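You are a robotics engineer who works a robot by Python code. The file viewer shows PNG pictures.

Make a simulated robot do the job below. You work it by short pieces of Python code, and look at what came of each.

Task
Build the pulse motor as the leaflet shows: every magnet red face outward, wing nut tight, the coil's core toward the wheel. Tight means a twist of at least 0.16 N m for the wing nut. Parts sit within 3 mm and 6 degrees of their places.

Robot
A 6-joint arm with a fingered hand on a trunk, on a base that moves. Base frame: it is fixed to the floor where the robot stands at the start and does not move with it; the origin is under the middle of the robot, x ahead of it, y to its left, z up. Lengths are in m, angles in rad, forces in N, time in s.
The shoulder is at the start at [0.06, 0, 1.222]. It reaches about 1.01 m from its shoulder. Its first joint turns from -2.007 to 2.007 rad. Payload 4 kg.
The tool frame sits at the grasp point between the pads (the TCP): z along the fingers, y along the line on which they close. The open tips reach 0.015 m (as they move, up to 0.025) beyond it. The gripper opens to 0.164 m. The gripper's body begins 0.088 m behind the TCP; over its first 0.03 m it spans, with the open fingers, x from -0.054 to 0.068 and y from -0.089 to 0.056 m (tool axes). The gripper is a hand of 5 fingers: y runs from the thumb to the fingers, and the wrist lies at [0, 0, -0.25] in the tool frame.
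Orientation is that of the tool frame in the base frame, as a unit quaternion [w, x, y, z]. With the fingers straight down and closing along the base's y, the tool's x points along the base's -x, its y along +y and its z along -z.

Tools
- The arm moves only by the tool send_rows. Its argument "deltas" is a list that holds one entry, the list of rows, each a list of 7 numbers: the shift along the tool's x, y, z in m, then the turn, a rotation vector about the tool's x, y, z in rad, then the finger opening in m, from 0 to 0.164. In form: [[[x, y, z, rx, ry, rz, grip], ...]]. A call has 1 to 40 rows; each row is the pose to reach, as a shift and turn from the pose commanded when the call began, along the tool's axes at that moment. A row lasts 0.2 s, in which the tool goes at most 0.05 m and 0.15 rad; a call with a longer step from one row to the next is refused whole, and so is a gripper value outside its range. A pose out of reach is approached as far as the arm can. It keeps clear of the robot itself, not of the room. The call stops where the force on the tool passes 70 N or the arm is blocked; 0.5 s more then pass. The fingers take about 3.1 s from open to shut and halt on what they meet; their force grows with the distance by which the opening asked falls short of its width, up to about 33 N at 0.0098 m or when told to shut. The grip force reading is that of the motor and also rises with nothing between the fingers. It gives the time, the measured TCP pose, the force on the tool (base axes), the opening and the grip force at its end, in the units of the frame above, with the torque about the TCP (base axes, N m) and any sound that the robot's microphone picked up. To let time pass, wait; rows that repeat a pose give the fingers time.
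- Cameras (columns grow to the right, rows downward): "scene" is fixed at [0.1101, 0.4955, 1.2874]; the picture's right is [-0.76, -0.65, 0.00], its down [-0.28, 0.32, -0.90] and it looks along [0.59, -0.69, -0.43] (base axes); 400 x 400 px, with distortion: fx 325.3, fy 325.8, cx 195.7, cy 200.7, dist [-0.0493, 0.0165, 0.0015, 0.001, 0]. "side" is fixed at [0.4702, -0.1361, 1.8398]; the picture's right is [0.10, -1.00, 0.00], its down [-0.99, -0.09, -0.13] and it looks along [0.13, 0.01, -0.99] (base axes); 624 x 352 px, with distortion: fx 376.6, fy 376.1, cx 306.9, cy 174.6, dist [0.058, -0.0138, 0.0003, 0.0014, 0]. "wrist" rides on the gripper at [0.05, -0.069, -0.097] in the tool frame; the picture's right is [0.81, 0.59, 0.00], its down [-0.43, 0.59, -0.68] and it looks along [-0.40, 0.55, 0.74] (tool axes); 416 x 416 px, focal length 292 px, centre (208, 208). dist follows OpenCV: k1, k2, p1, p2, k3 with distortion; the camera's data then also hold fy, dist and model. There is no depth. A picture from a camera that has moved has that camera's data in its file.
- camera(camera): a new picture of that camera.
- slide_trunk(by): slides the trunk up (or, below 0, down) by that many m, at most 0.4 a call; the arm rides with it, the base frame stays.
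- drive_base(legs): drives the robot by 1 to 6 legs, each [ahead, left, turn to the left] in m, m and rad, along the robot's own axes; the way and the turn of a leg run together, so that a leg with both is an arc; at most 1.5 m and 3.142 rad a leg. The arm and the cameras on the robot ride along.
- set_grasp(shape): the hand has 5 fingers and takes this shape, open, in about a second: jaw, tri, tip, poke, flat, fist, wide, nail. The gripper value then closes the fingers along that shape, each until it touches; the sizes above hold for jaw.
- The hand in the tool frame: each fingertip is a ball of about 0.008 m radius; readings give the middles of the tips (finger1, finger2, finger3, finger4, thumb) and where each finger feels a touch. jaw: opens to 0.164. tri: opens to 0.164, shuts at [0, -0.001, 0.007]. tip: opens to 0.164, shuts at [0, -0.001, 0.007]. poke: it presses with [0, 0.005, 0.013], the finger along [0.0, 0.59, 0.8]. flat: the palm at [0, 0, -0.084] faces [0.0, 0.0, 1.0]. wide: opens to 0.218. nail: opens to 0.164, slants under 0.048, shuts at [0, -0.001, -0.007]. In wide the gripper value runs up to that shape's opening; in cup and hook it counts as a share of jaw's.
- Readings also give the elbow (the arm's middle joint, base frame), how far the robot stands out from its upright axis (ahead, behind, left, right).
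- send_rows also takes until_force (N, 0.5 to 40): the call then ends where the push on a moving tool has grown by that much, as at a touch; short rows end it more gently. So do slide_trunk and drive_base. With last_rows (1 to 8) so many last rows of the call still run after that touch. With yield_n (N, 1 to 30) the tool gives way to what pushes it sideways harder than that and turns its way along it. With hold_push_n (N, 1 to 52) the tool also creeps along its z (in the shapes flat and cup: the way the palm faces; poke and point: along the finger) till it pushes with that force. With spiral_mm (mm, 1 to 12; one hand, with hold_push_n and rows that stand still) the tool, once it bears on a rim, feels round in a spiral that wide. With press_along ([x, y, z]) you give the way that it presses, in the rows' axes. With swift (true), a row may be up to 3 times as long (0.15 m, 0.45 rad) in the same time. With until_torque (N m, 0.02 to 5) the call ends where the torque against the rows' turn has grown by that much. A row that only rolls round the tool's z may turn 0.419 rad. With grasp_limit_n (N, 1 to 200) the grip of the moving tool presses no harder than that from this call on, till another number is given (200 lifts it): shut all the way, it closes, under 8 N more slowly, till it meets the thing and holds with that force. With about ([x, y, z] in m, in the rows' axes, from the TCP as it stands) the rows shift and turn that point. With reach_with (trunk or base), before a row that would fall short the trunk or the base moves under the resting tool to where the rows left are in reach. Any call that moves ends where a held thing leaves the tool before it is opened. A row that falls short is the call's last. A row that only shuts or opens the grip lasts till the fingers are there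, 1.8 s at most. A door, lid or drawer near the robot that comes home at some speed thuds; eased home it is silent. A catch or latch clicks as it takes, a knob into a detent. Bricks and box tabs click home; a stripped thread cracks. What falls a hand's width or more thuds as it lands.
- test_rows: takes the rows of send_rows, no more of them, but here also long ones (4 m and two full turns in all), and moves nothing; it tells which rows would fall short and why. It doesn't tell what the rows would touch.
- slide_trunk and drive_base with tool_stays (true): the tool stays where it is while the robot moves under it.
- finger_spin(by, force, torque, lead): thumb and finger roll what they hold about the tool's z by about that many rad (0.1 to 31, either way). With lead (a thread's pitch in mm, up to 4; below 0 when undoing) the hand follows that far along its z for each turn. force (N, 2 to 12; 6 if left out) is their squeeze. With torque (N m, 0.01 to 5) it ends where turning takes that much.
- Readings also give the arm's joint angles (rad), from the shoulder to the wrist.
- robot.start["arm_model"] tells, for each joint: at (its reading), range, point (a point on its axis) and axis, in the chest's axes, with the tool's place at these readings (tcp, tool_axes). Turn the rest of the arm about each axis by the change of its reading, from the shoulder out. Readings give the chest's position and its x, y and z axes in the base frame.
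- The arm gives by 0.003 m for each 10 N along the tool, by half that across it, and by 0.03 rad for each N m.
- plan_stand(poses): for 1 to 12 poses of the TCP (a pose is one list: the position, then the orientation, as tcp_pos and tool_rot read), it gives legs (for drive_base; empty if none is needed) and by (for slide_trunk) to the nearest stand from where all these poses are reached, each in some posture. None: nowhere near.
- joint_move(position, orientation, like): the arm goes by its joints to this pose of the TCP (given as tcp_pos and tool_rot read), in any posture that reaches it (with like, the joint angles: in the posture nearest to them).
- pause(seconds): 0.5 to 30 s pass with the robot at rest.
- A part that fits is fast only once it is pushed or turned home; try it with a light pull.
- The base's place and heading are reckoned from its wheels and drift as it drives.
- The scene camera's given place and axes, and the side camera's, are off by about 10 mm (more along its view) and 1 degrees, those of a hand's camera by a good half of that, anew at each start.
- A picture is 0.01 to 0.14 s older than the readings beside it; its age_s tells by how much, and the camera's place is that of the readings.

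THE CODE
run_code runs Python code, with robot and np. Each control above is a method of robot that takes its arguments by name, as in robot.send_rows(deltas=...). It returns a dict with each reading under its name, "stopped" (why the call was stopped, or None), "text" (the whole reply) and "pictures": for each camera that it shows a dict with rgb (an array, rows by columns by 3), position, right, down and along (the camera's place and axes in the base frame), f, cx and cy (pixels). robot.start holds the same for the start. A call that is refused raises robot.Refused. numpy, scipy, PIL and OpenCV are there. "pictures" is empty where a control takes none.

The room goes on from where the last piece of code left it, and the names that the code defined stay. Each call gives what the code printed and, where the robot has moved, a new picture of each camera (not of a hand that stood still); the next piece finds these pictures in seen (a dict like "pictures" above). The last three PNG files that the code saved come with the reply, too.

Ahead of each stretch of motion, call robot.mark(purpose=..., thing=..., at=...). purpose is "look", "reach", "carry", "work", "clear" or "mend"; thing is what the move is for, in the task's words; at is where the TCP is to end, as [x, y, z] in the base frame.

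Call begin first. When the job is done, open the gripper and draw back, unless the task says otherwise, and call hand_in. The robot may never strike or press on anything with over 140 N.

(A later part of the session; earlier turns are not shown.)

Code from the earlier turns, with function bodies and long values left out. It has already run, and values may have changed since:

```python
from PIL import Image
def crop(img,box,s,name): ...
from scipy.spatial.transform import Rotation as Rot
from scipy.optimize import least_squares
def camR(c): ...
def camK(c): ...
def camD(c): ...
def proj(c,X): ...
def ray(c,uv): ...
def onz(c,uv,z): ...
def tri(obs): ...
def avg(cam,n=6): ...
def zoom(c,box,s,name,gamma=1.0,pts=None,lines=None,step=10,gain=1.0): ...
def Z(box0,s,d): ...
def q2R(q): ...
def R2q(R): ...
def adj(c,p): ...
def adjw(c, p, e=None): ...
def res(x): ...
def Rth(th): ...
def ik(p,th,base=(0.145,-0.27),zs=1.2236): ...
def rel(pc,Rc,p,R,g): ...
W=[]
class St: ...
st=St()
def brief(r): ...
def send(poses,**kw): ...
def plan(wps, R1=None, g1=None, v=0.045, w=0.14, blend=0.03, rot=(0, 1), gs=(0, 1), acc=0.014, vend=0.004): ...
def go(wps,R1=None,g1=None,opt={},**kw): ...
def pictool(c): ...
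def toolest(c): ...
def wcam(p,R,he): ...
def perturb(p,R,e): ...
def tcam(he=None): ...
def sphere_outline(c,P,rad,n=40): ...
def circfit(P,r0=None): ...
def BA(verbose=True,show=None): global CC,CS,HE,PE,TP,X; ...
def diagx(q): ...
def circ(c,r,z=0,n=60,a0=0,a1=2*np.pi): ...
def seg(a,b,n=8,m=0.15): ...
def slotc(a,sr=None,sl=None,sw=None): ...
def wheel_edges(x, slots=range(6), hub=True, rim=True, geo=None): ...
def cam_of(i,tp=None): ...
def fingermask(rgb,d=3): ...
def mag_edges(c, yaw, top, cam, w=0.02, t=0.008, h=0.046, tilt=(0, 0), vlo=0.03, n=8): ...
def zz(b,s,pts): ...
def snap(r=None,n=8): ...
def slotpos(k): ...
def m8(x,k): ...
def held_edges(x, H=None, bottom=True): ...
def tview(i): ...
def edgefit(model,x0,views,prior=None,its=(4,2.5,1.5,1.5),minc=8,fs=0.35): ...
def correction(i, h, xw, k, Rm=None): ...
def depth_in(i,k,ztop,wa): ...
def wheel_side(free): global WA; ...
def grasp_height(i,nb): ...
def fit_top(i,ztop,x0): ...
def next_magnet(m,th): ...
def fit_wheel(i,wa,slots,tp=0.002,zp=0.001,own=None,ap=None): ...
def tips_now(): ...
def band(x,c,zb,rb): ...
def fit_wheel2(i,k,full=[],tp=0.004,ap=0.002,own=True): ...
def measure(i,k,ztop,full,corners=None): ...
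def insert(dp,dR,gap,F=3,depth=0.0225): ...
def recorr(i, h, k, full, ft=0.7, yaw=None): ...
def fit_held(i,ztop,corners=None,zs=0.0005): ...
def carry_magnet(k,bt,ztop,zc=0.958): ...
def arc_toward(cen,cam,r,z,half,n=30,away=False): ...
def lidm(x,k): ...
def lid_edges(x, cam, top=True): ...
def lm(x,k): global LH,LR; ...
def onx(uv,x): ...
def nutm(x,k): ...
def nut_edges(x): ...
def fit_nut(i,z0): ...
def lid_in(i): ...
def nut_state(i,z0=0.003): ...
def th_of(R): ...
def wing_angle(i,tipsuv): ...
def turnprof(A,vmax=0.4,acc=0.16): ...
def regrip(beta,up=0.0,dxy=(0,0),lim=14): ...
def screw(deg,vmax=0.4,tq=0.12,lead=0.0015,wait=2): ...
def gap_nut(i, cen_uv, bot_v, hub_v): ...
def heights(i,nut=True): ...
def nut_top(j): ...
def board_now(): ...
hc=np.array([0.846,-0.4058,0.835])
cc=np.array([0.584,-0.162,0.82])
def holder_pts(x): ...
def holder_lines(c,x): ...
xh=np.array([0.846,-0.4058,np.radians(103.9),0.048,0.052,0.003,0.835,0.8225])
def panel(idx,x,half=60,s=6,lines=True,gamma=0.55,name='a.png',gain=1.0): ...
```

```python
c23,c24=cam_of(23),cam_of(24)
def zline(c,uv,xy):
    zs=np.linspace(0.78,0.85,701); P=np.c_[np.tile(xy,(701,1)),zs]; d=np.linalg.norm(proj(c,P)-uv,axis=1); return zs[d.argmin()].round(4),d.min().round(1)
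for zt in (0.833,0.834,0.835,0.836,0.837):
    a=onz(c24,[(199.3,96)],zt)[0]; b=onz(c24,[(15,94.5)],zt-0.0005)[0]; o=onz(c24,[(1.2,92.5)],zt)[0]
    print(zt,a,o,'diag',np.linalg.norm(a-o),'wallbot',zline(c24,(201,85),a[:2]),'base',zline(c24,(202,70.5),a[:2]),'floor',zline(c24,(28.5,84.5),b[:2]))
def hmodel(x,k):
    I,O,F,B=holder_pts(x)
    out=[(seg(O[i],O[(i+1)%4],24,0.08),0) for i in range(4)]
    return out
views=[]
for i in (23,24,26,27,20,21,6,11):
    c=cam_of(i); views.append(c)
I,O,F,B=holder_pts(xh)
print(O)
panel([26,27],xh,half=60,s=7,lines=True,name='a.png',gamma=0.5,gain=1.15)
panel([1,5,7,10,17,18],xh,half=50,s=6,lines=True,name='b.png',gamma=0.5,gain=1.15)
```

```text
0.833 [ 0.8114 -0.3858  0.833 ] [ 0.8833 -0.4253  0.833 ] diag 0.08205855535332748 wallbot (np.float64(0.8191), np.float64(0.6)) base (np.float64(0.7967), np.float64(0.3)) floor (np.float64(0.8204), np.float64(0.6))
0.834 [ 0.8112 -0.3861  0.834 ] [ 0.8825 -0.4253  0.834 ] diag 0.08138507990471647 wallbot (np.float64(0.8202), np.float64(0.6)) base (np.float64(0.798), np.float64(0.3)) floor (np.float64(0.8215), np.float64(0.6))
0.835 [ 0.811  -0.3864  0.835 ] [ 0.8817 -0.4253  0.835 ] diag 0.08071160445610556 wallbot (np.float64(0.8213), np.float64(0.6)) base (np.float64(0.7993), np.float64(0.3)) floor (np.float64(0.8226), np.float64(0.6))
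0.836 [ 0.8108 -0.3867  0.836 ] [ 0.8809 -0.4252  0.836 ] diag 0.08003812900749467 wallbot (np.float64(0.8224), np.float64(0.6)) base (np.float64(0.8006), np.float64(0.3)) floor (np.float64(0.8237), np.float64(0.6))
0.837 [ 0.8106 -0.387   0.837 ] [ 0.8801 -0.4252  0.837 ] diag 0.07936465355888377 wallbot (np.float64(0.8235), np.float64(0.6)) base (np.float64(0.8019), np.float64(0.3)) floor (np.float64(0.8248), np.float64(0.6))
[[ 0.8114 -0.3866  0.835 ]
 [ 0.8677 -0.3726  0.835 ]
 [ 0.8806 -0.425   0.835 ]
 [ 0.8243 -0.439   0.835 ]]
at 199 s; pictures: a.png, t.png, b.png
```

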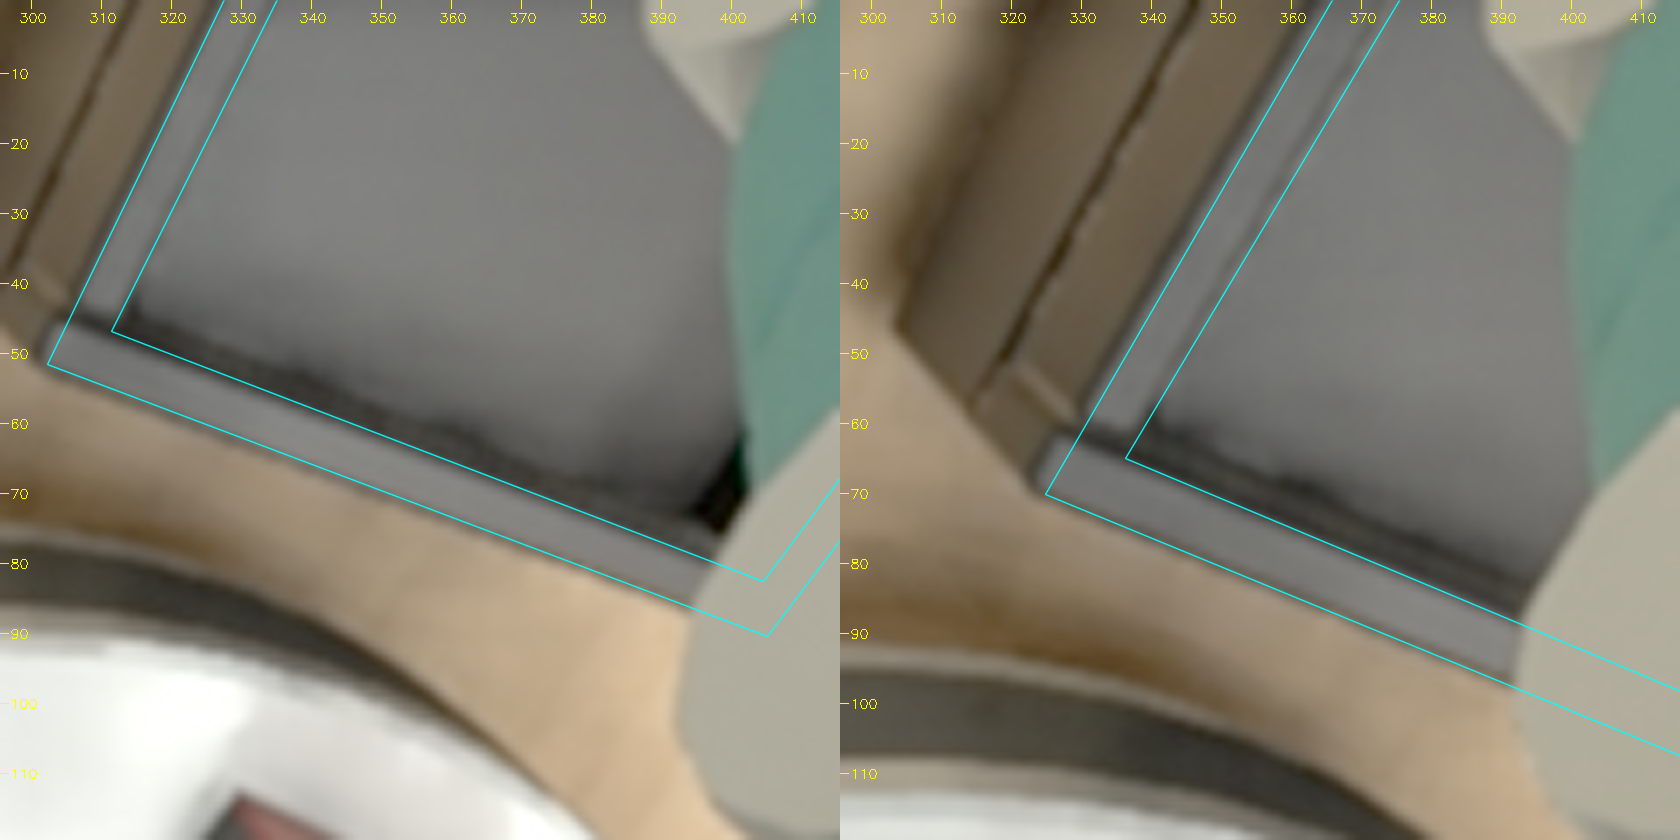

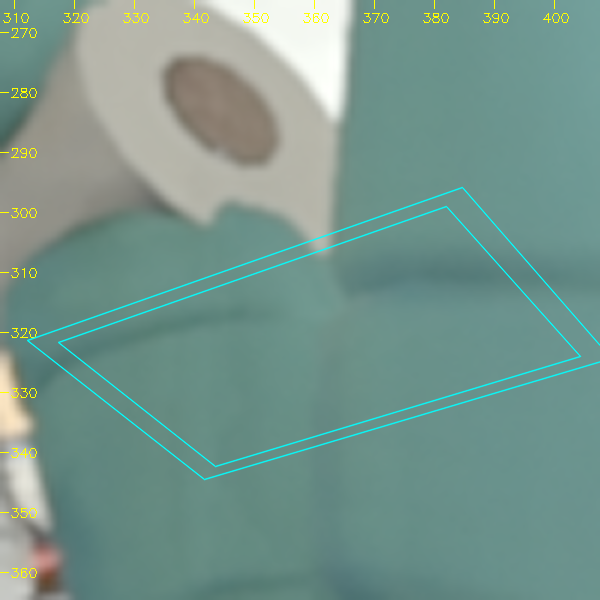

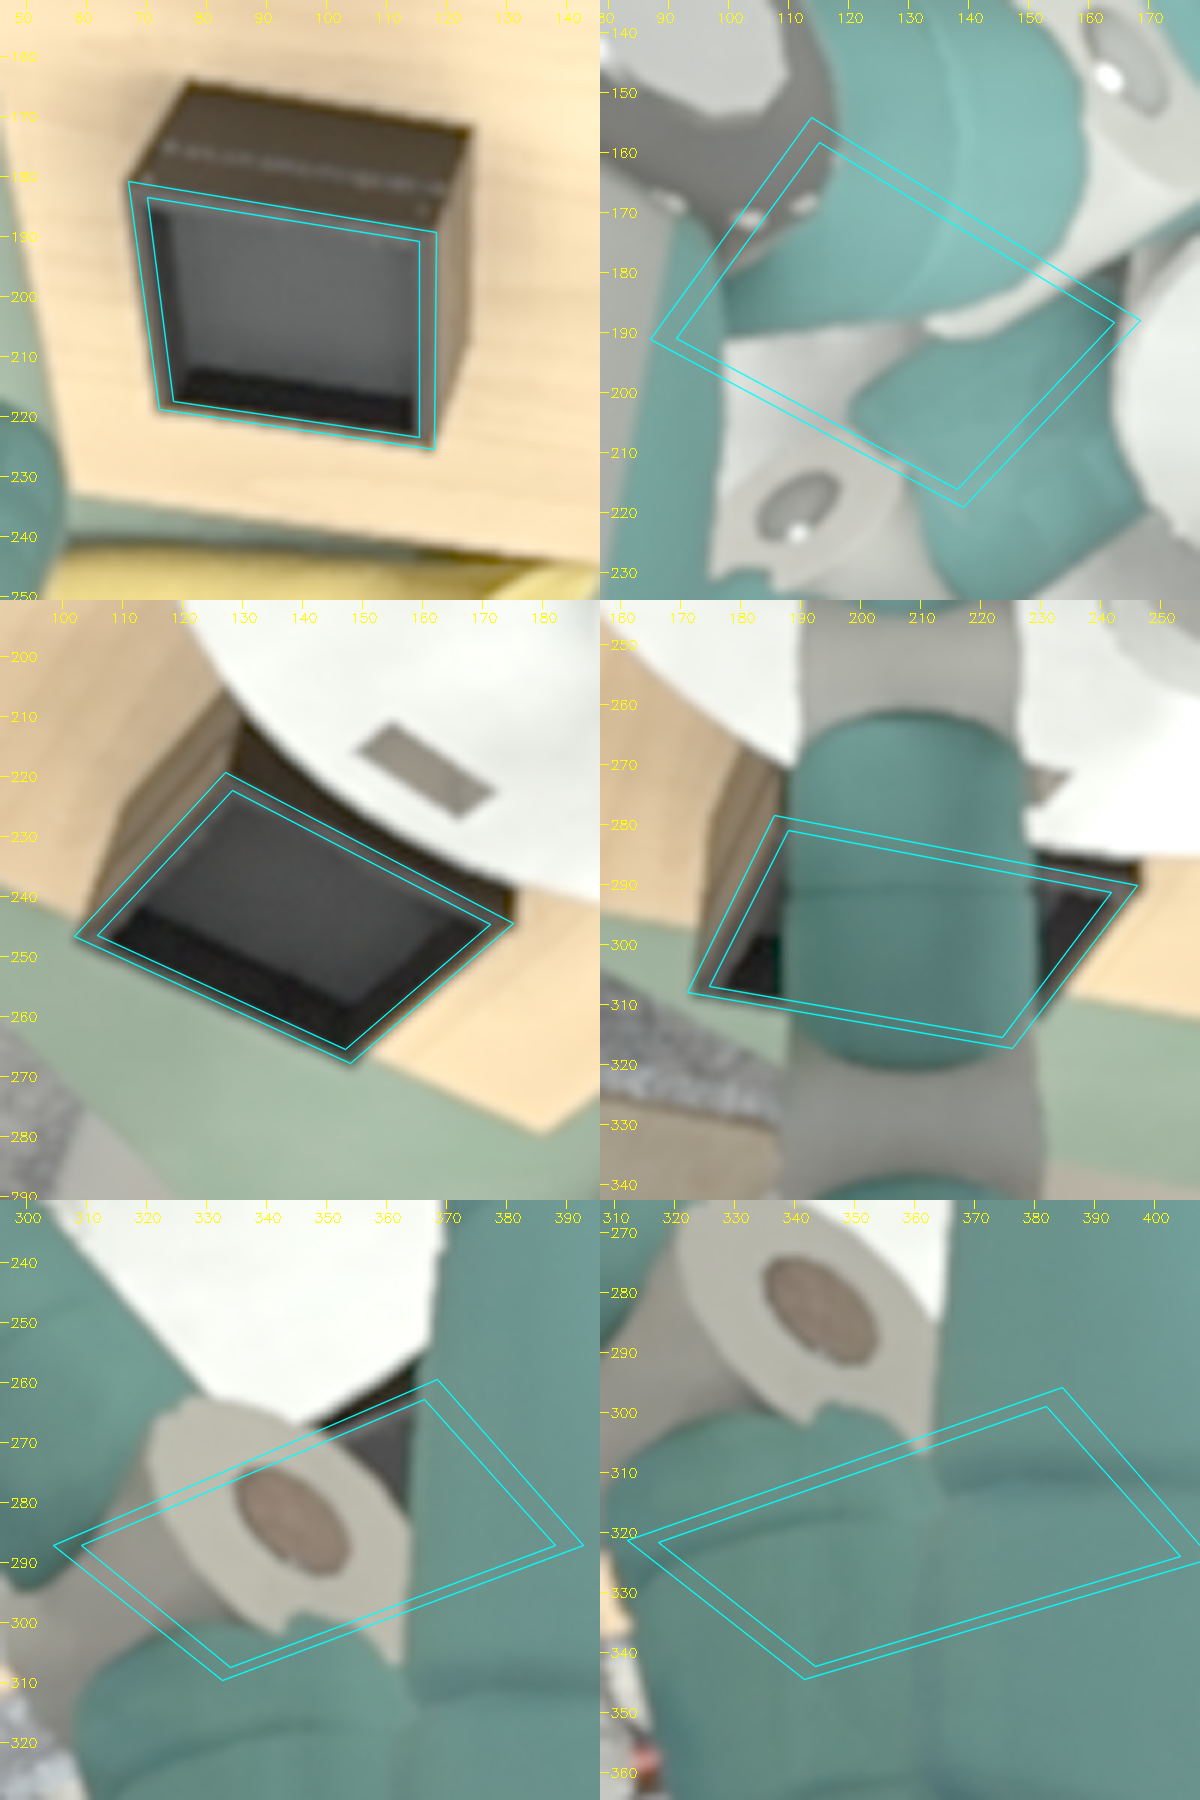

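```python
def coil_geo(x):
    cx,cy,a,L,Wd,tf,z0,H=x   # a: heading of the core
    u=np.array([np.cos(a),np.sin(a),0]); v=np.array([-np.sin(a),np.cos(a),0]); c=np.array([cx,cy,z0]); k=np.array([0,0,1.])
    sq=lambda r:np.array([c+r*u+s*Wd/2*v+h*H*k for s,h in ((1,0),(1,1),(-1,1),(-1,0),(1,0))])
    return [sq(L/2),sq(L/2-tf),sq(-L/2+tf),sq(-L/2)]
xc=np.array([0.584,-0.162,np.radians(190.7),0.047,0.05,0.003,0.789,0.05])
def cpanel(idx,x,half=60,s=6,lines=True,gamma=0.8,name='a.png',gain=1.0):
    out=[]
    for i in idx:
        c=cam_of(i); uv=proj(c,[x[0],x[1],0.815])[0].round().astype(int)
        x0=int(np.clip(uv[0]-half,0,416-2*half)); y0=int(np.clip(uv[1]-half,0,416-2*half))
        out.append(zoom(c,(x0,y0,x0+2*half,y0+2*half),s,'/tmp/t.jpg',gamma=gamma,gain=gain,lines=[proj(c,g) for g in coil_geo(x)] if lines else None))
    rows=[np.hstack(out[k:k+2]) for k in range(0,len(out),2)]
    Image.fromarray(np.vstack(rows)).save(name)
cpanel([31,32],xc,half=105,s=4,lines=False,name='a.png')
cpanel([31,32],xc,half=105,s=4,lines=True,name='b.png')
cpanel([8,9,2,1,33,35],xc,half=60,s=5,lines=True,name='c.png')
```

```text
at 199 s; pictures: a.png, b.png, c.png
```

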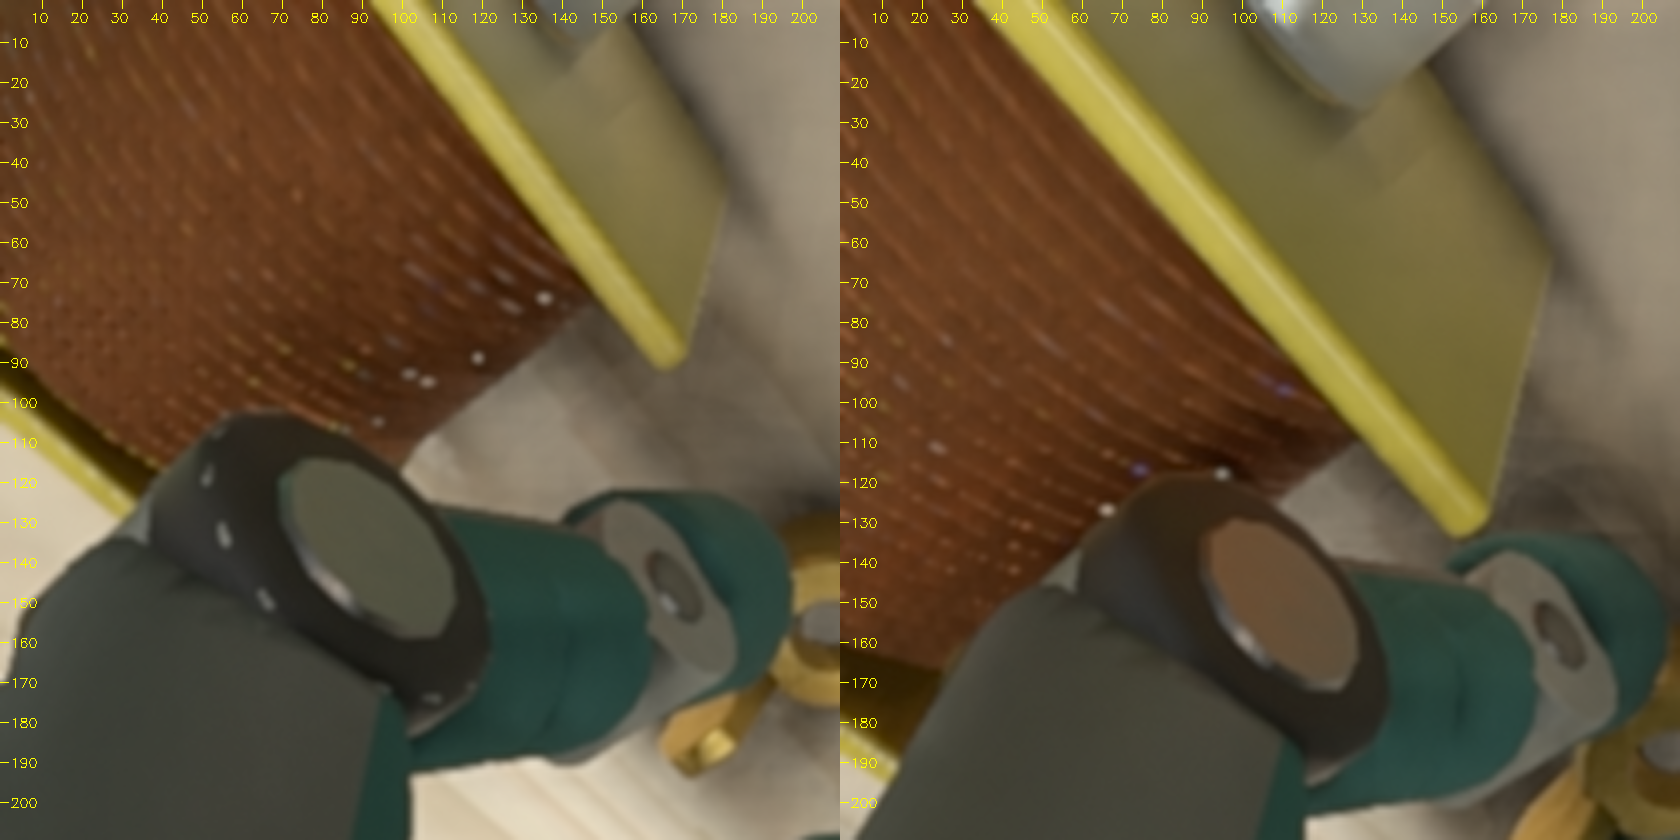

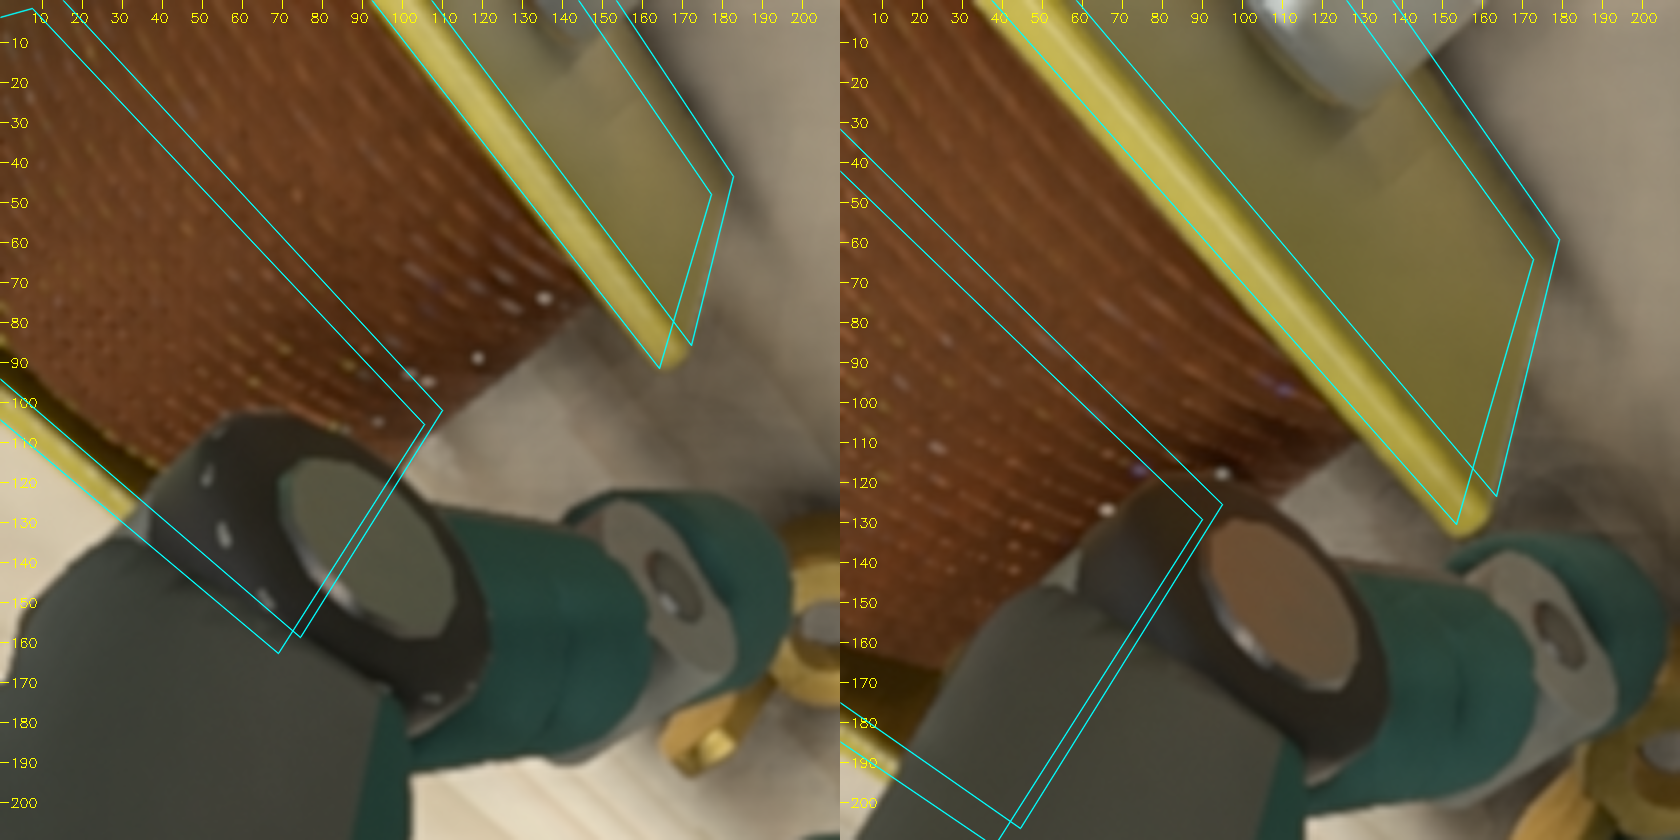

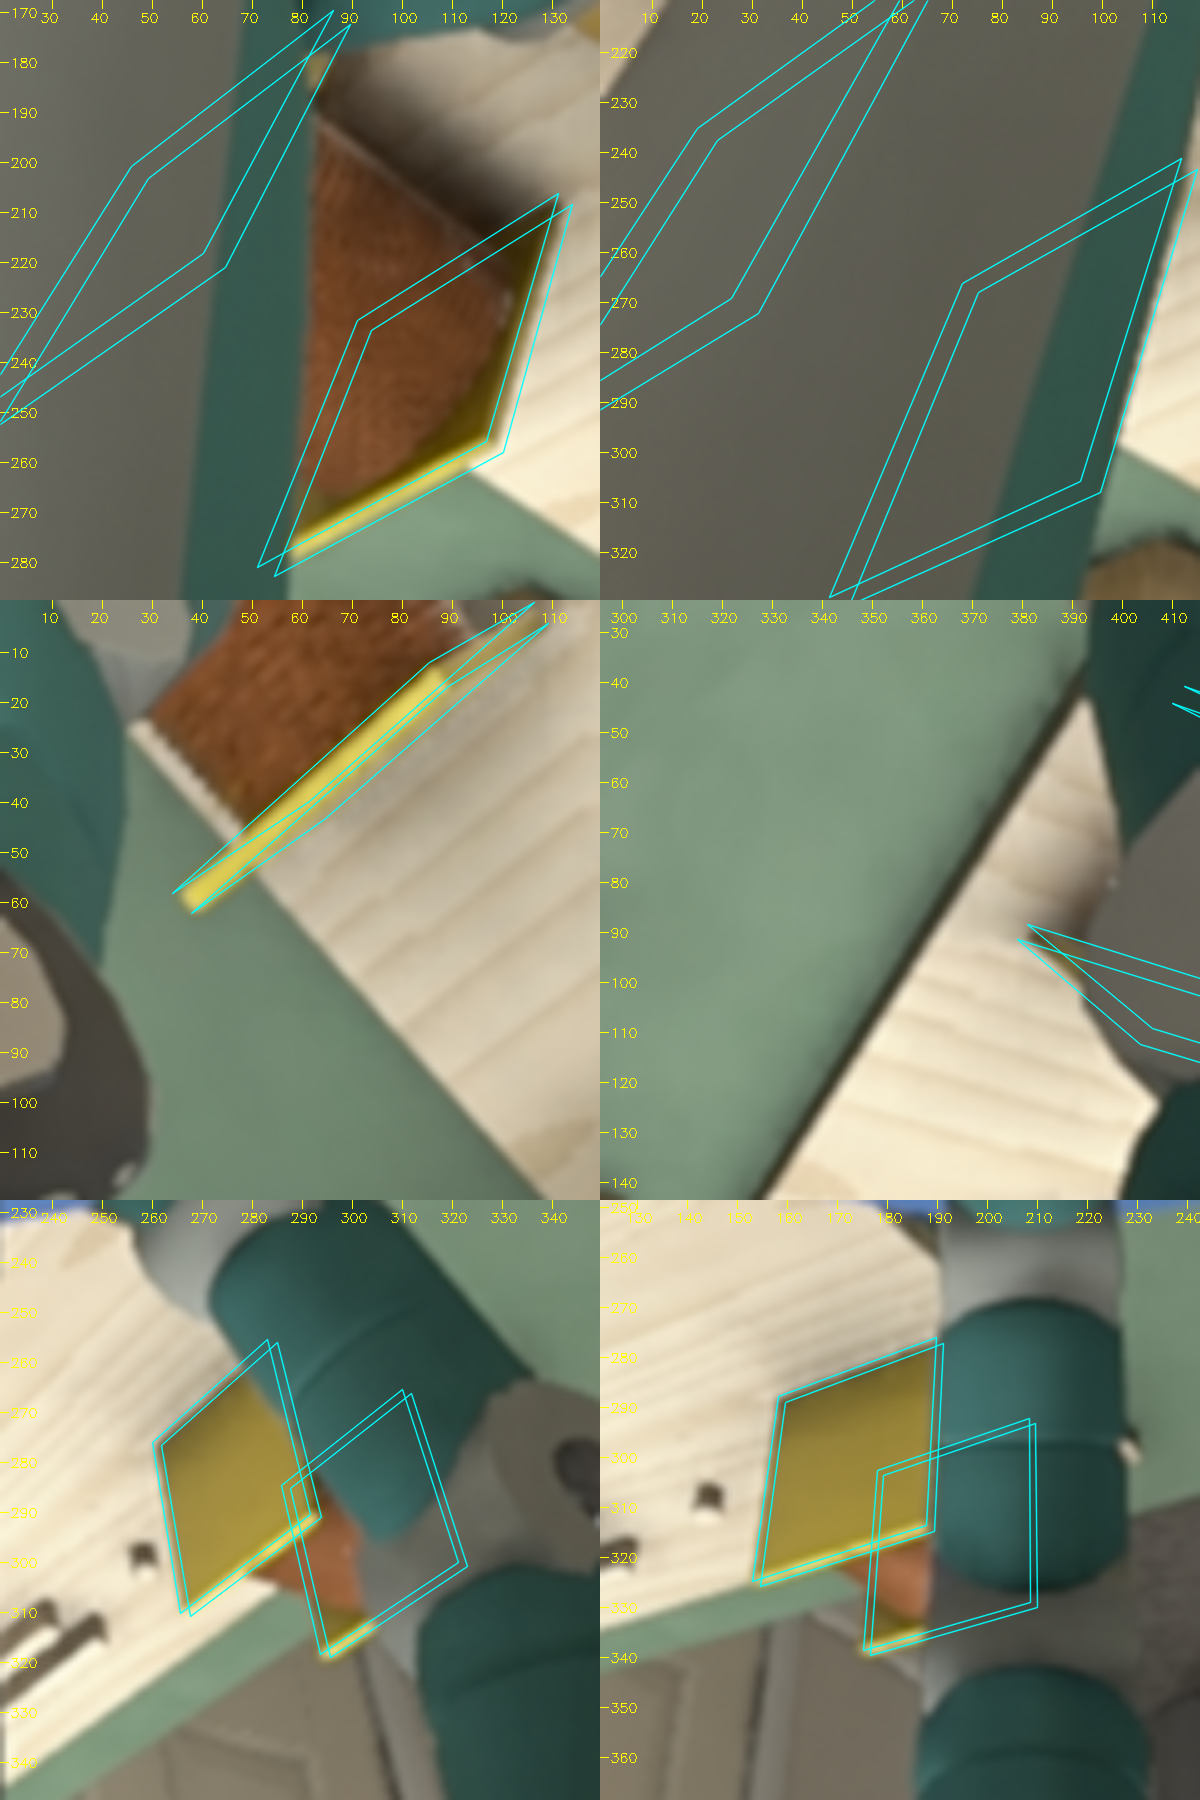

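```python
for i in (3,4,5,8,9,28,29,30,31,32,41): print(i,W[i]['tips'].round(4).tolist())
ims=[zoom(W[i],(0,60,416,416),2,'/tmp/t.jpg',gamma=0.7,step=20,pts=proj(tcam(),W[i]['tips'])) for i in (4,28,29,31)]
Image.fromarray(np.vstack([np.hstack(ims[:2]),np.hstack(ims[2:])])).save('a.png')
```

```text
3 [[0.0383, -0.0116, 0.0042], [0.0227, 0.0318, 0.0039], [-0.0223, 0.0327, 0.0034], [-0.0379, -0.0125, 0.0039], [-0.0001, -0.0492, 0.0063]]
4 [[0.024, -0.008, 0.0065], [0.0145, 0.0216, 0.0072], [-0.0138, 0.0189, 0.0071], [-0.0227, -0.0061, 0.0055], [-0.0006, -0.0234, 0.0065]]
5 [[0.024, -0.008, 0.0065], [0.0145, 0.0216, 0.0072], [-0.0136, 0.0184, 0.006], [-0.0224, -0.0076, 0.0056], [0.0003, -0.0226, 0.0058]]
8 [[0.109, -0.0348, -0.0069], [0.0166, 0.0229, 0.0066], [-0.0168, 0.023, 0.0068], [-0.1115, -0.0362, -0.0089], [-0.0001, -0.0352, 0.0073]]
9 [[0.1108, -0.036, -0.0101], [0.0059, 0.0081, 0.0069], [-0.0057, 0.008, 0.0064], [-0.1097, -0.0361, -0.0079], [-0.0001, -0.0147, 0.0056]]
28 [[0.1016, -0.0325, -0.0011], [0.0131, 0.0186, 0.0067], [-0.014, 0.0192, 0.0061], [-0.1004, -0.0328, -0.0014], [0.0003, -0.0226, 0.0054]]
29 [[0.0888, -0.0286, 0.0046], [0.0134, 0.0187, 0.0052], [-0.014, 0.0192, 0.0061], [-0.0903, -0.0295, 0.0052], [0.0003, -0.0226, 0.0054]]
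30 [[0.0888, -0.0286, 0.0046], [0.0134, 0.0187, 0.0052], [-0.014, 0.0192, 0.0061], [-0.0903, -0.0295, 0.0052], [0.0003, -0.0226, 0.0054]]
31 [[0.1133, -0.0364, -0.0104], [0.0137, 0.0176, 0.0071], [-0.0129, 0.0187, 0.0072], [-0.1109, -0.0354, -0.0086], [0.0012, -0.0227, 0.0058]]
32 [[0.0999, -0.0337, -0.0016], [0.0091, 0.0132, 0.0074], [-0.0092, 0.0129, 0.0072], [-0.1004, -0.0329, -0.0009], [0.0, -0.0161, 0.0059]]
41 [[0.0985, -0.0323, 0.0012], [0.0101, 0.0108, 0.0062], [-0.0059, 0.0136, 0.0071], [-0.0994, -0.0334, 0.0001], [-0.0007, -0.0161, 0.0059]]
at 199 s; pictures: a.png
```

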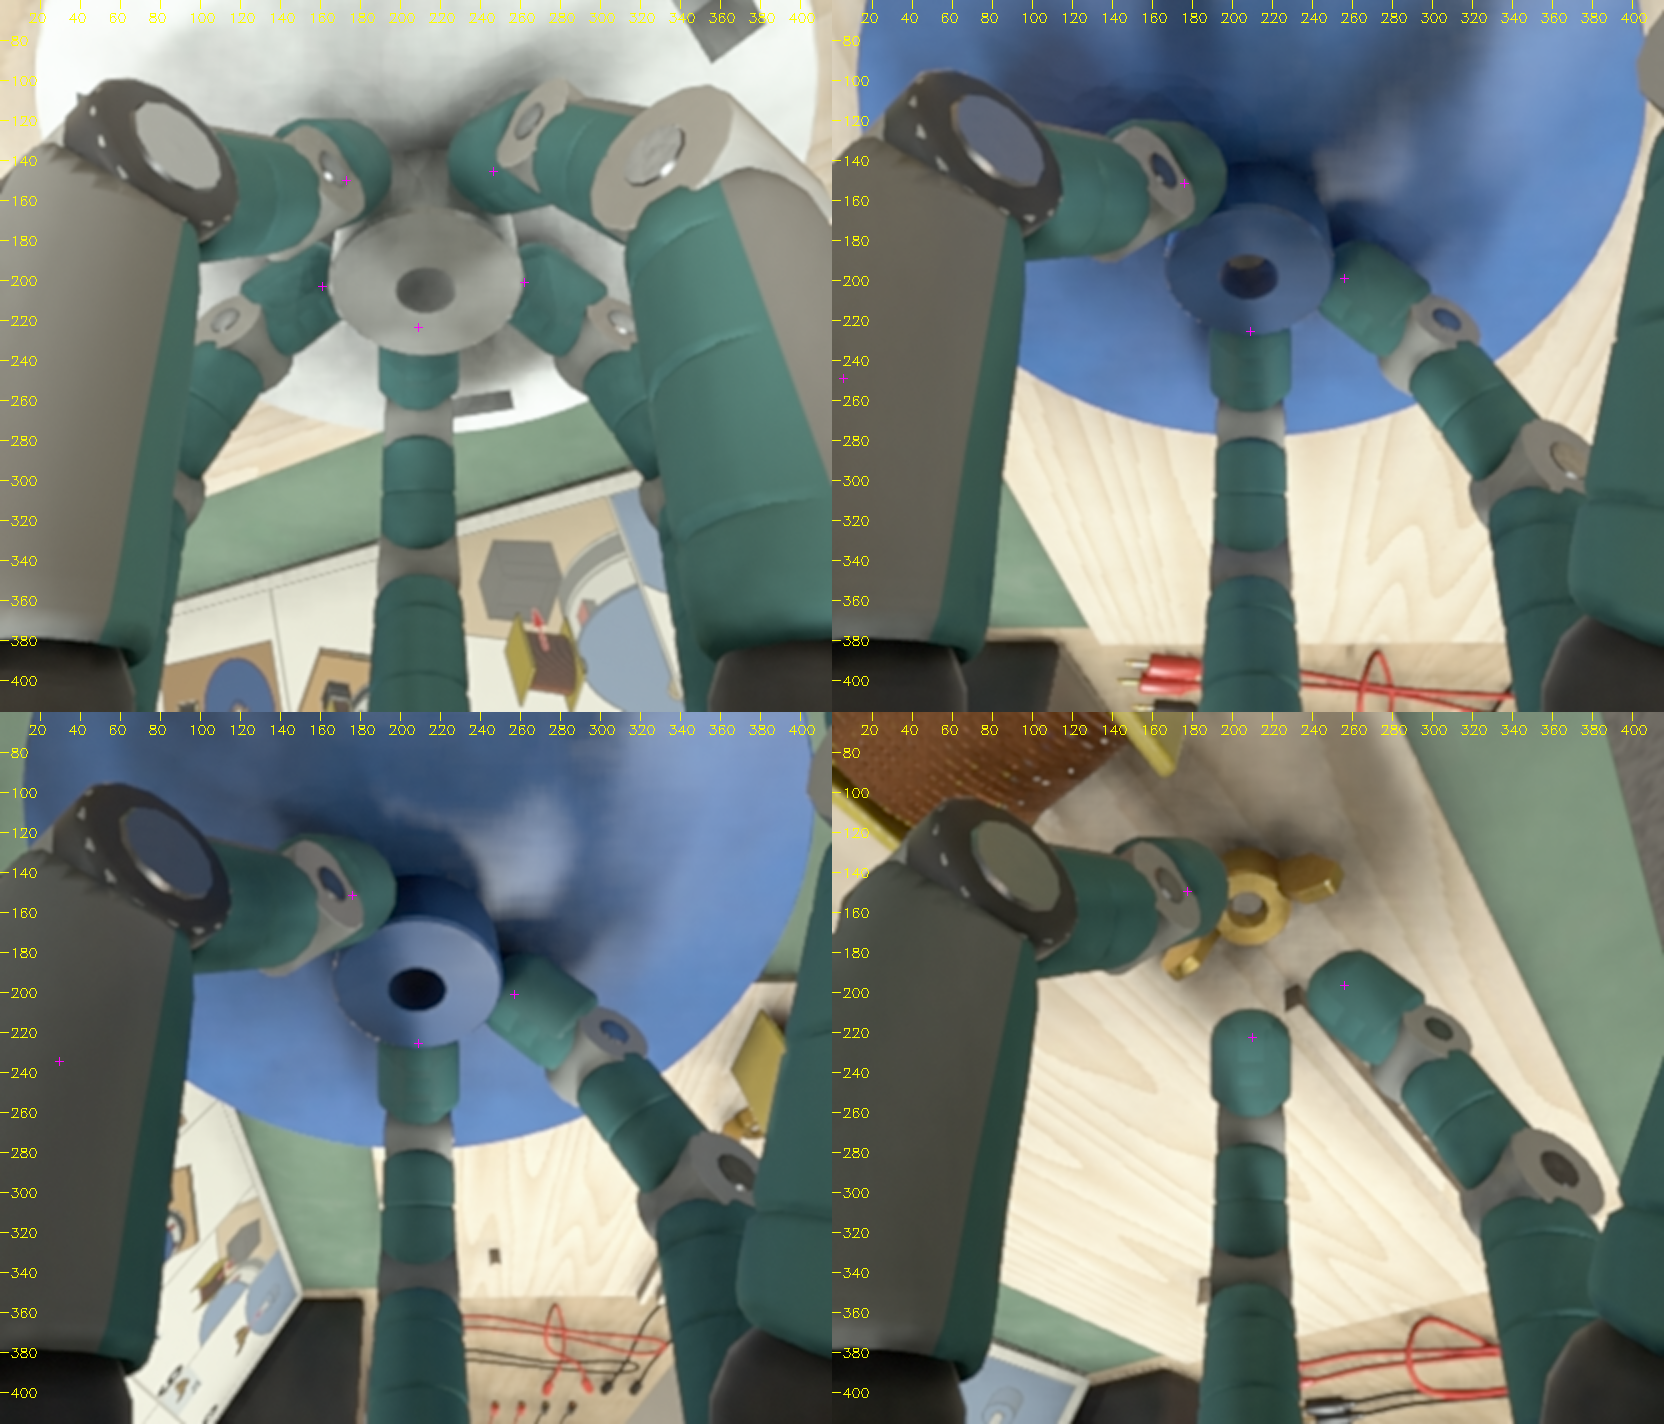

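```python
tc=tcam()
def onplane(uv,n,d):
    r=ray(tc,[uv])[0]; t=(d-n@tc['position'])/(n@r); return tc['position']+t*r
e=np.array([0.588,0.809,0]); n=np.array([0.809,-0.588,0])
for off in (0.007,0.008,0.009):
    for nm,uv in (('DIP',(303,218)),('PIP',(364,288))):
        P=onplane(uv,n,off); print(off,nm,round(P@e,4),round(P[2],4))
    P=onplane((168,146),np.array([1.,0,0]),off); print('   thumb DIP',P)
    P=onplane((91,139),np.array([1.,0,0]),off+0.002); print('   thumb PIP',P)
print('tip f2',W[31]['tips'][1]@e,W[31]['tips'][1][2])
def lean(R,ax,deg): return R@Rot.from_rotvec(np.radians(deg)*np.array(ax,float)).as_matrix()
for ly in (0,1,2,3,-1,-2,-3):
    R=lean(Rth(190.7),[0,1,0],ly)
    mid=rel(st.p,st.R,[0.70,-0.22,0.96],Rth(160),0.068)
    t=robot.test_rows(deltas=[[rel(st.p,st.R,[0.814,-0.284,0.96],st.R,0.068),mid,rel(st.p,st.R,[0.581,-0.163,0.89],R,0.068),rel(st.p,st.R,[0.581,-0.163,0.84],R,0.068)]])
    print(ly,[l for l in t['text'].split('\n')][:3])
```

```text
0.007 DIP 0.0389 -0.0079
0.007 PIP 0.0547 -0.0381
   thumb DIP [ 0.007  -0.0323 -0.0109]
   thumb PIP [ 0.009  -0.0541 -0.0405]
0.008 DIP 0.0379 -0.0092
0.008 PIP 0.0535 -0.0389
   thumb DIP [ 0.008  -0.0331 -0.013 ]
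   thumb PIP [ 0.01   -0.0544 -0.042 ]
0.009 DIP 0.037 -0.0105
0.009 PIP 0.0524 -0.0397
   thumb DIP [ 0.009  -0.0339 -0.0152]
   thumb PIP [ 0.011  -0.0546 -0.0434]
tip f2 0.022294 0.0071
0 ['every row is in reach', 'fingertips at the last pose, as now bent (base frame): [[0.632, -0.253, 0.84], [0.573, -0.175, 0.835], [0.568, -0.159, 0.834], [0.597, -0.058, 0.84], [0.598, -0.16, 0.835]]']
1 ['every row is in reach', 'fingertips at the last pose, as now bent (base frame): [[0.632, -0.253, 0.841], [0.573, -0.175, 0.835], [0.568, -0.16, 0.834], [0.597, -0.058, 0.839], [0.598, -0.16, 0.835]]']
2 ['every row is in reach', 'fingertips at the last pose, as now bent (base frame): [[0.632, -0.253, 0.843], [0.574, -0.175, 0.835], [0.568, -0.16, 0.833], [0.597, -0.059, 0.837], [0.598, -0.16, 0.835]]']
3 ['every row is in reach', 'fingertips at the last pose, as now bent (base frame): [[0.632, -0.253, 0.845], [0.574, -0.175, 0.835], [0.568, -0.16, 0.833], [0.597, -0.059, 0.835], [0.598, -0.16, 0.835]]']
-1 ['every row is in reach', 'fingertips at the last pose, as now bent (base frame): [[0.632, -0.253, 0.838], [0.573, -0.174, 0.835], [0.568, -0.159, 0.834], [0.597, -0.058, 0.842], [0.598, -0.16, 0.835]]']
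-2 ['every row is in reach', 'fingertips at the last pose, as now bent (base frame): [[0.632, -0.253, 0.836], [0.573, -0.174, 0.834], [0.568, -0.159, 0.834], [0.597, -0.059, 0.844], [0.598, -0.16, 0.835]]']
-3 ['would fall short: row 3, 4 (row 3: joint 6 at its end (1 is at the shoulder); short by 0.024 m and 0.105 rad; another posture of the arm reaches the last pose; with reach_with the robot looks for a place from which the rows are in reach)', 'fingertips at the last pose, as now bent (base frame): [[0.632, -0.253, 0.835], [0.573, -0.174, 0.834], [0.568, -0.159, 0.834], [0.597, -0.059, 0.846], [0.598, -0.16, 0.835]]']
at 199 s; pictures: scene, wrist, side
```

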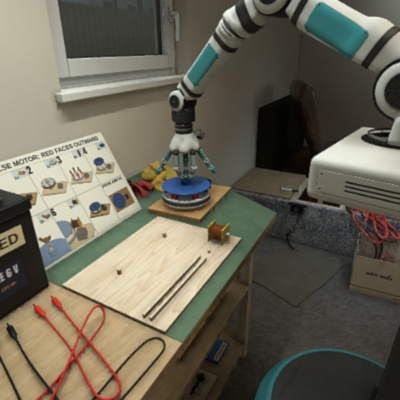

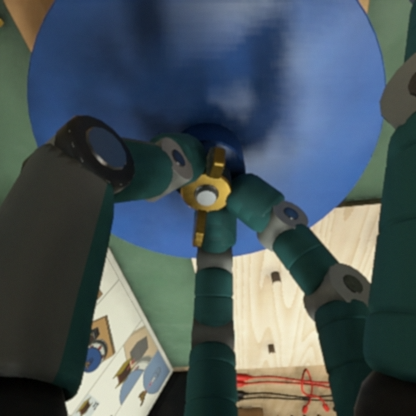

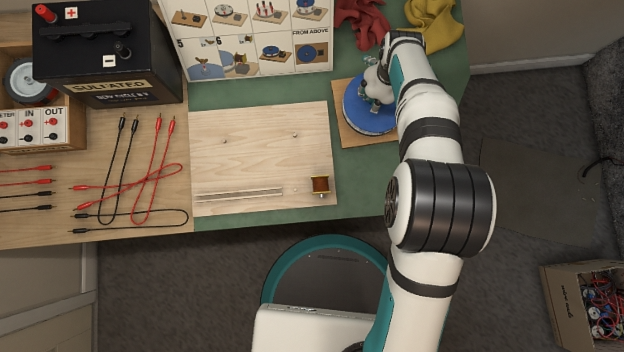

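```python
am=robot.start['arm_model']
print(am if not isinstance(am,dict) else {k:v for k,v in am.items()})
```

```text
{'at': [0.91735, 0.23859, 0.0, 1.91934, -0.00017, 0.98367, -2.48797], 'range': [[-1.95477, 1.95477], [-0.31416, 2.70526], [0.0, 0.0], [0.03491, 2.56563], [-2.86234, 2.86234], [-1.41372, 1.41372], [-3.00197, 3.00197]], 'point': [[0.0593, 0.0005, -0.0996], [0.0592, 0.0005, 0.0004], [0.0744, -0.0193, 0.1032], [0.1327, -0.0956, 0.334], [0.2113, -0.1983, 0.2949], [0.3506, -0.38, 0.1428], [0.3506, -0.3801, 0.0728]], 'axis': [[0.0006, -0.0004, -1.0], [0.794, 0.6079, 0.0002], [0.0, 0.0, 0.0], [0.794, 0.6079, 0.0002], [0.5065, -0.6613, -0.5533], [0.7939, 0.608, 0.0001], [0.0005, -0.0005, -1.0]], 'slides': [False, False, False, False, False, False, False], 'tcp': [0.3507, -0.3802, -0.1072], 'tool_axes': [[-1.0, 0.0, -0.0005], [0.0, 1.0, -0.0005], [0.0005, -0.0005, -1.0]]}
at 199 s; pictures: none, as the robot has not moved
```

```python
A0=np.array(am['at']); PT=np.array(am['point']); AX=np.array(am['axis'])
CH=np.array([0.1444,-0.2732,1.2219]); CA=np.array([[1.0,-0.0023,-0.0018],[0.0023,1.0,-0.0008],[0.0018,0.0007,1.0]]).T
def fk(q):
    p=np.array(am['tcp']); R=np.array(am['tool_axes']).T
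    for j in range(6,-1,-1):
        if j==2: continue
        M=Rot.from_rotvec(AX[j]/np.linalg.norm(AX[j])*(q[j]-A0[j])).as_matrix(); p=PT[j]+M@(p-PT[j]); R=M@R
    return CH+CA@p,CA@R
q0=np.array(st.r['joint angles']); print(fk(q0)[0],th_of(fk(q0)[1]))
def ik(p,R,q):
    def res(x):
        a,B=fk(np.r_[x[:2],0,x[2:]]); return np.r_[a-p,0.3*Rot.from_matrix(B.T@R).as_rotvec()]
    x=least_squares(res,np.r_[q[:2],q[3:]]).x; return np.r_[x[:2],0,x[2:]]
qs=np.array([0.28,0.6,0,2.1,0,0.4,-3.0])
for lx in (0,8,-8):
  for ly in (0,1,2,3,4):
    R=lean(lean(Rth(190.7),[0,1,0],ly),[1,0,0],lx)
    print(lx,ly,'z',R[:,2].round(3),ik(np.array([0.581,-0.163,0.838]),R,qs).round(3),ik(np.array([0.581,-0.163,0.90]),R,qs).round(3)[4:])
```

```text
[ 0.8121 -0.2852  0.9028] 129.73596248258812
0 0 z [ 0.  0. -1.] [-0.286  0.687  0.     2.2    0.003  0.252 -3.048] [ 0.002  0.381 -3.047]
0 1 z [ 0.003 -0.017 -1.   ] [-0.297  0.688  0.     2.199 -0.066  0.255 -2.97 ] [-0.044  0.384 -2.993]
0 2 z [ 0.006 -0.034 -0.999] [-0.308  0.689  0.     2.198 -0.132  0.26  -2.895] [-0.09   0.388 -2.94 ]
0 3 z [ 0.01  -0.051 -0.999] [-0.319  0.69   0.     2.196 -0.196  0.266 -2.823] [-0.134  0.392 -2.888]
0 4 z [ 0.013 -0.069 -0.998] [-0.33   0.691  0.     2.194 -0.256  0.273 -2.754] [-0.177  0.398 -2.837]
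8 0 z [ 0.137  0.026 -0.99 ] [-0.295  0.661  0.     2.299 -0.329  0.043 -2.707] [-0.078  0.181 -2.96 ]
8 1 z [ 0.14   0.009 -0.99 ] [-0.307  0.662  0.     2.298 -0.641  0.055 -2.387] [-0.178  0.186 -2.852]
8 2 z [ 0.143 -0.008 -0.99 ] [-0.319  0.662  0.     2.296 -0.828  0.07  -2.191] [-0.271  0.194 -2.751]
8 3 z [ 0.146 -0.025 -0.989] [-0.331  0.664  0.     2.294 -0.942  0.087 -2.067] [-0.357  0.202 -2.658]
8 4 z [ 0.15  -0.042 -0.988] [-0.343  0.665  0.     2.292  2.124 -0.105 -5.125] [-0.434  0.213 -2.573]
-8 0 z [-0.137 -0.026 -0.99 ] [-0.278  0.733  0.     2.092  0.03   0.454 -3.08 ] [ 0.024  0.571 -3.074]
-8 1 z [-0.134 -0.043 -0.99 ] [-0.288  0.734  0.     2.091 -0.006  0.456 -3.036] [-0.005  0.573 -3.037]
-8 2 z [-0.13 -0.06 -0.99] [-0.298  0.734  0.     2.089 -0.042  0.459 -2.991] [-0.034  0.576 -3.   ]
-8 3 z [-0.127 -0.077 -0.989] [-0.308  0.736  0.     2.088 -0.077  0.463 -2.948] [-0.063  0.579 -2.964]
-8 4 z [-0.124 -0.094 -0.988] [-0.318  0.737  0.     2.086 -0.111  0.468 -2.905] [-0.091  0.583 -2.928]
at 199 s; pictures: none, as the robot has not moved
```

```python
xc=np.array([0.5843,-0.1616,np.radians(190.7),0.046,0.05,0.003,0.789,0.05])
def coil_grasp(xc,yaw=-2.2,ly=1.5,lx=-8,dep=0.0058):
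    a=xc[2]; u=np.array([np.cos(a),np.sin(a),0]); top=np.array([xc[0],xc[1],xc[6]+xc[7]])
    R=lean(lean(Rth(np.degrees(a)+yaw),[0,1,0],ly),[1,0,0],lx)
    Pf=top+u*(xc[3]/2+0.008)-[0,0,dep]
    return Pf-R@np.array([0,0.0278,0.0065]),R
pg,Rg=coil_grasp(xc); ph=pg+[0,0,0.032]
print(pg,ph,ik(pg,Rg,qs).round(3),ik(ph,Rg,qs).round(3),ik(ph+[0,0,0.05],Rg,qs).round(3))
p0,R0=st.p.copy(),st.R.copy()
st.g=0.066
path=plan([[0.8145,-0.2848,0.952],ph+[0.004,-0.002,0.035],ph],Rg,0.066,v=0.04,blend=[0.022,0.03],rot=(0.14,0.88))
st.g=0.0
poses=[(p0,R0,0.066)]+path
print(len(poses),max(abs(ik(p,R,qs)[6]) for p,R,g in poses[-8:]))
print(robot.test_rows(deltas=[[rel(st.p,st.R,p,R,g) for p,R,g in poses]])['text'].split('\n')[0])
robot.mark(purpose='clear',thing='wing nut',at=[0.8145,-0.2848,0.95])
r=send(poses[:1])
print(r['fingertips'],r['touch'] if 'touch' in r else '')
```

```text
[ 0.582  -0.1631  0.8358] [ 0.582  -0.1631  0.8678] [-0.289  0.741  0.     2.085 -0.013  0.456 -2.989] [-0.289  0.655  0.     2.114 -0.012  0.513 -2.991] [-0.289  0.525  0.     2.144 -0.01   0.613 -2.993]
13 3.00787858080478
every row is in reach
t 200.7 p [0.8142, -0.2839, 0.9017] th 129.3 zax [-0.006 -0.002 -1.   ] F [-0.5, -0.3, 0.3] T [0.0, -0.01, -0.03] w 0.0646 ff 0.1 | stopped: None
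    mean force: [-0.78, -0.27, 0.27]
    joints allow a turn about the tool's z of: [5.236, -0.698]
[[0.1087, -0.0346, -0.0066], [0.0246, 0.0325, 0.0066], [-0.0247, 0.0338, 0.0072], [-0.1134, -0.0357, -0.0111], [0.0002, -0.0398, 0.007]]
at 201 s; pictures: scene, wrist, side
```

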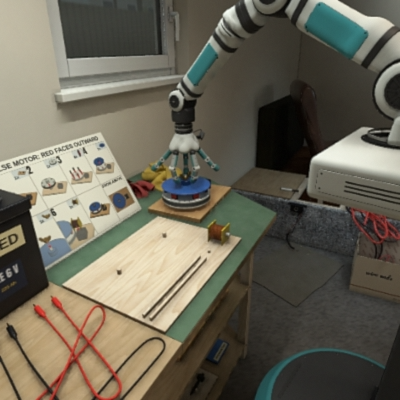

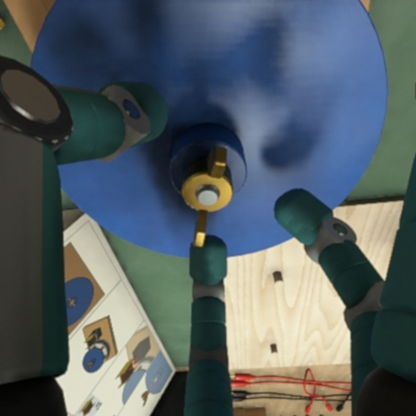

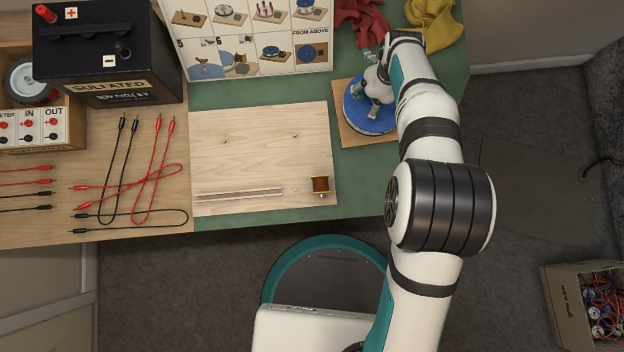

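```python
i43=snap()
pg,Rg=coil_grasp(xc,yaw=-2.6); ph=pg+[0,0,0.032]
path=plan([[0.8142,-0.2842,0.952],ph+[0.004,-0.002,0.035],ph],Rg,0.066,v=0.04,blend=[0.022,0.03],rot=(0.14,0.93))
print(len(path),max(abs(ik(p,R,qs)[6]) for p,R,g in path[-8:]))
robot.mark(purpose='reach',thing='coil',at=ph.round(4).tolist())
r=send(path); i=snap()
print(r['fingertips'],r['joint angles'])
c=cam_of(i)
zoom(c,(0,0,416,416),3,'a.png',gamma=0.8,step=20,lines=[proj(c,g) for g in coil_geo(xc)])
```

```text
W 43 est [ 0.8154 -0.2853  0.9013] est-cmd [ 0.0018 -0.0012 -0.0004] [-0.004   0.0048 -0.0059] pic-read [-0.0003 -0.0025 -0.0012]
12 2.9885212142556967
t 203.5 p [0.5839, -0.1624, 0.8681] th -172.4 zax [-0.141 -0.046 -0.989] F [-0.1, -0.6, 0.3] T [0.01, 0.0, 0.02] w 0.0646 ff 0.1 | stopped: None
    joints allow a turn about the tool's z of: [5.934, 0.0]
W 44 est [ 0.5842 -0.1623  0.8681] est-cmd [0.0022 0.001  0.0003] [-0.0025  0.005  -0.005 ] pic-read [-0.002   0.0006 -0.0005]
[[0.1129, -0.0364, -0.0111], [0.0246, 0.0325, 0.0066], [-0.0247, 0.0338, 0.0072], [-0.1134, -0.0357, -0.0111], [0.0002, -0.0398, 0.007]] [-0.288, 0.653, 0.0, 2.112, -0.01, 0.522, -2.981]
at 204 s; pictures: scene, wrist, side, a.png
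```

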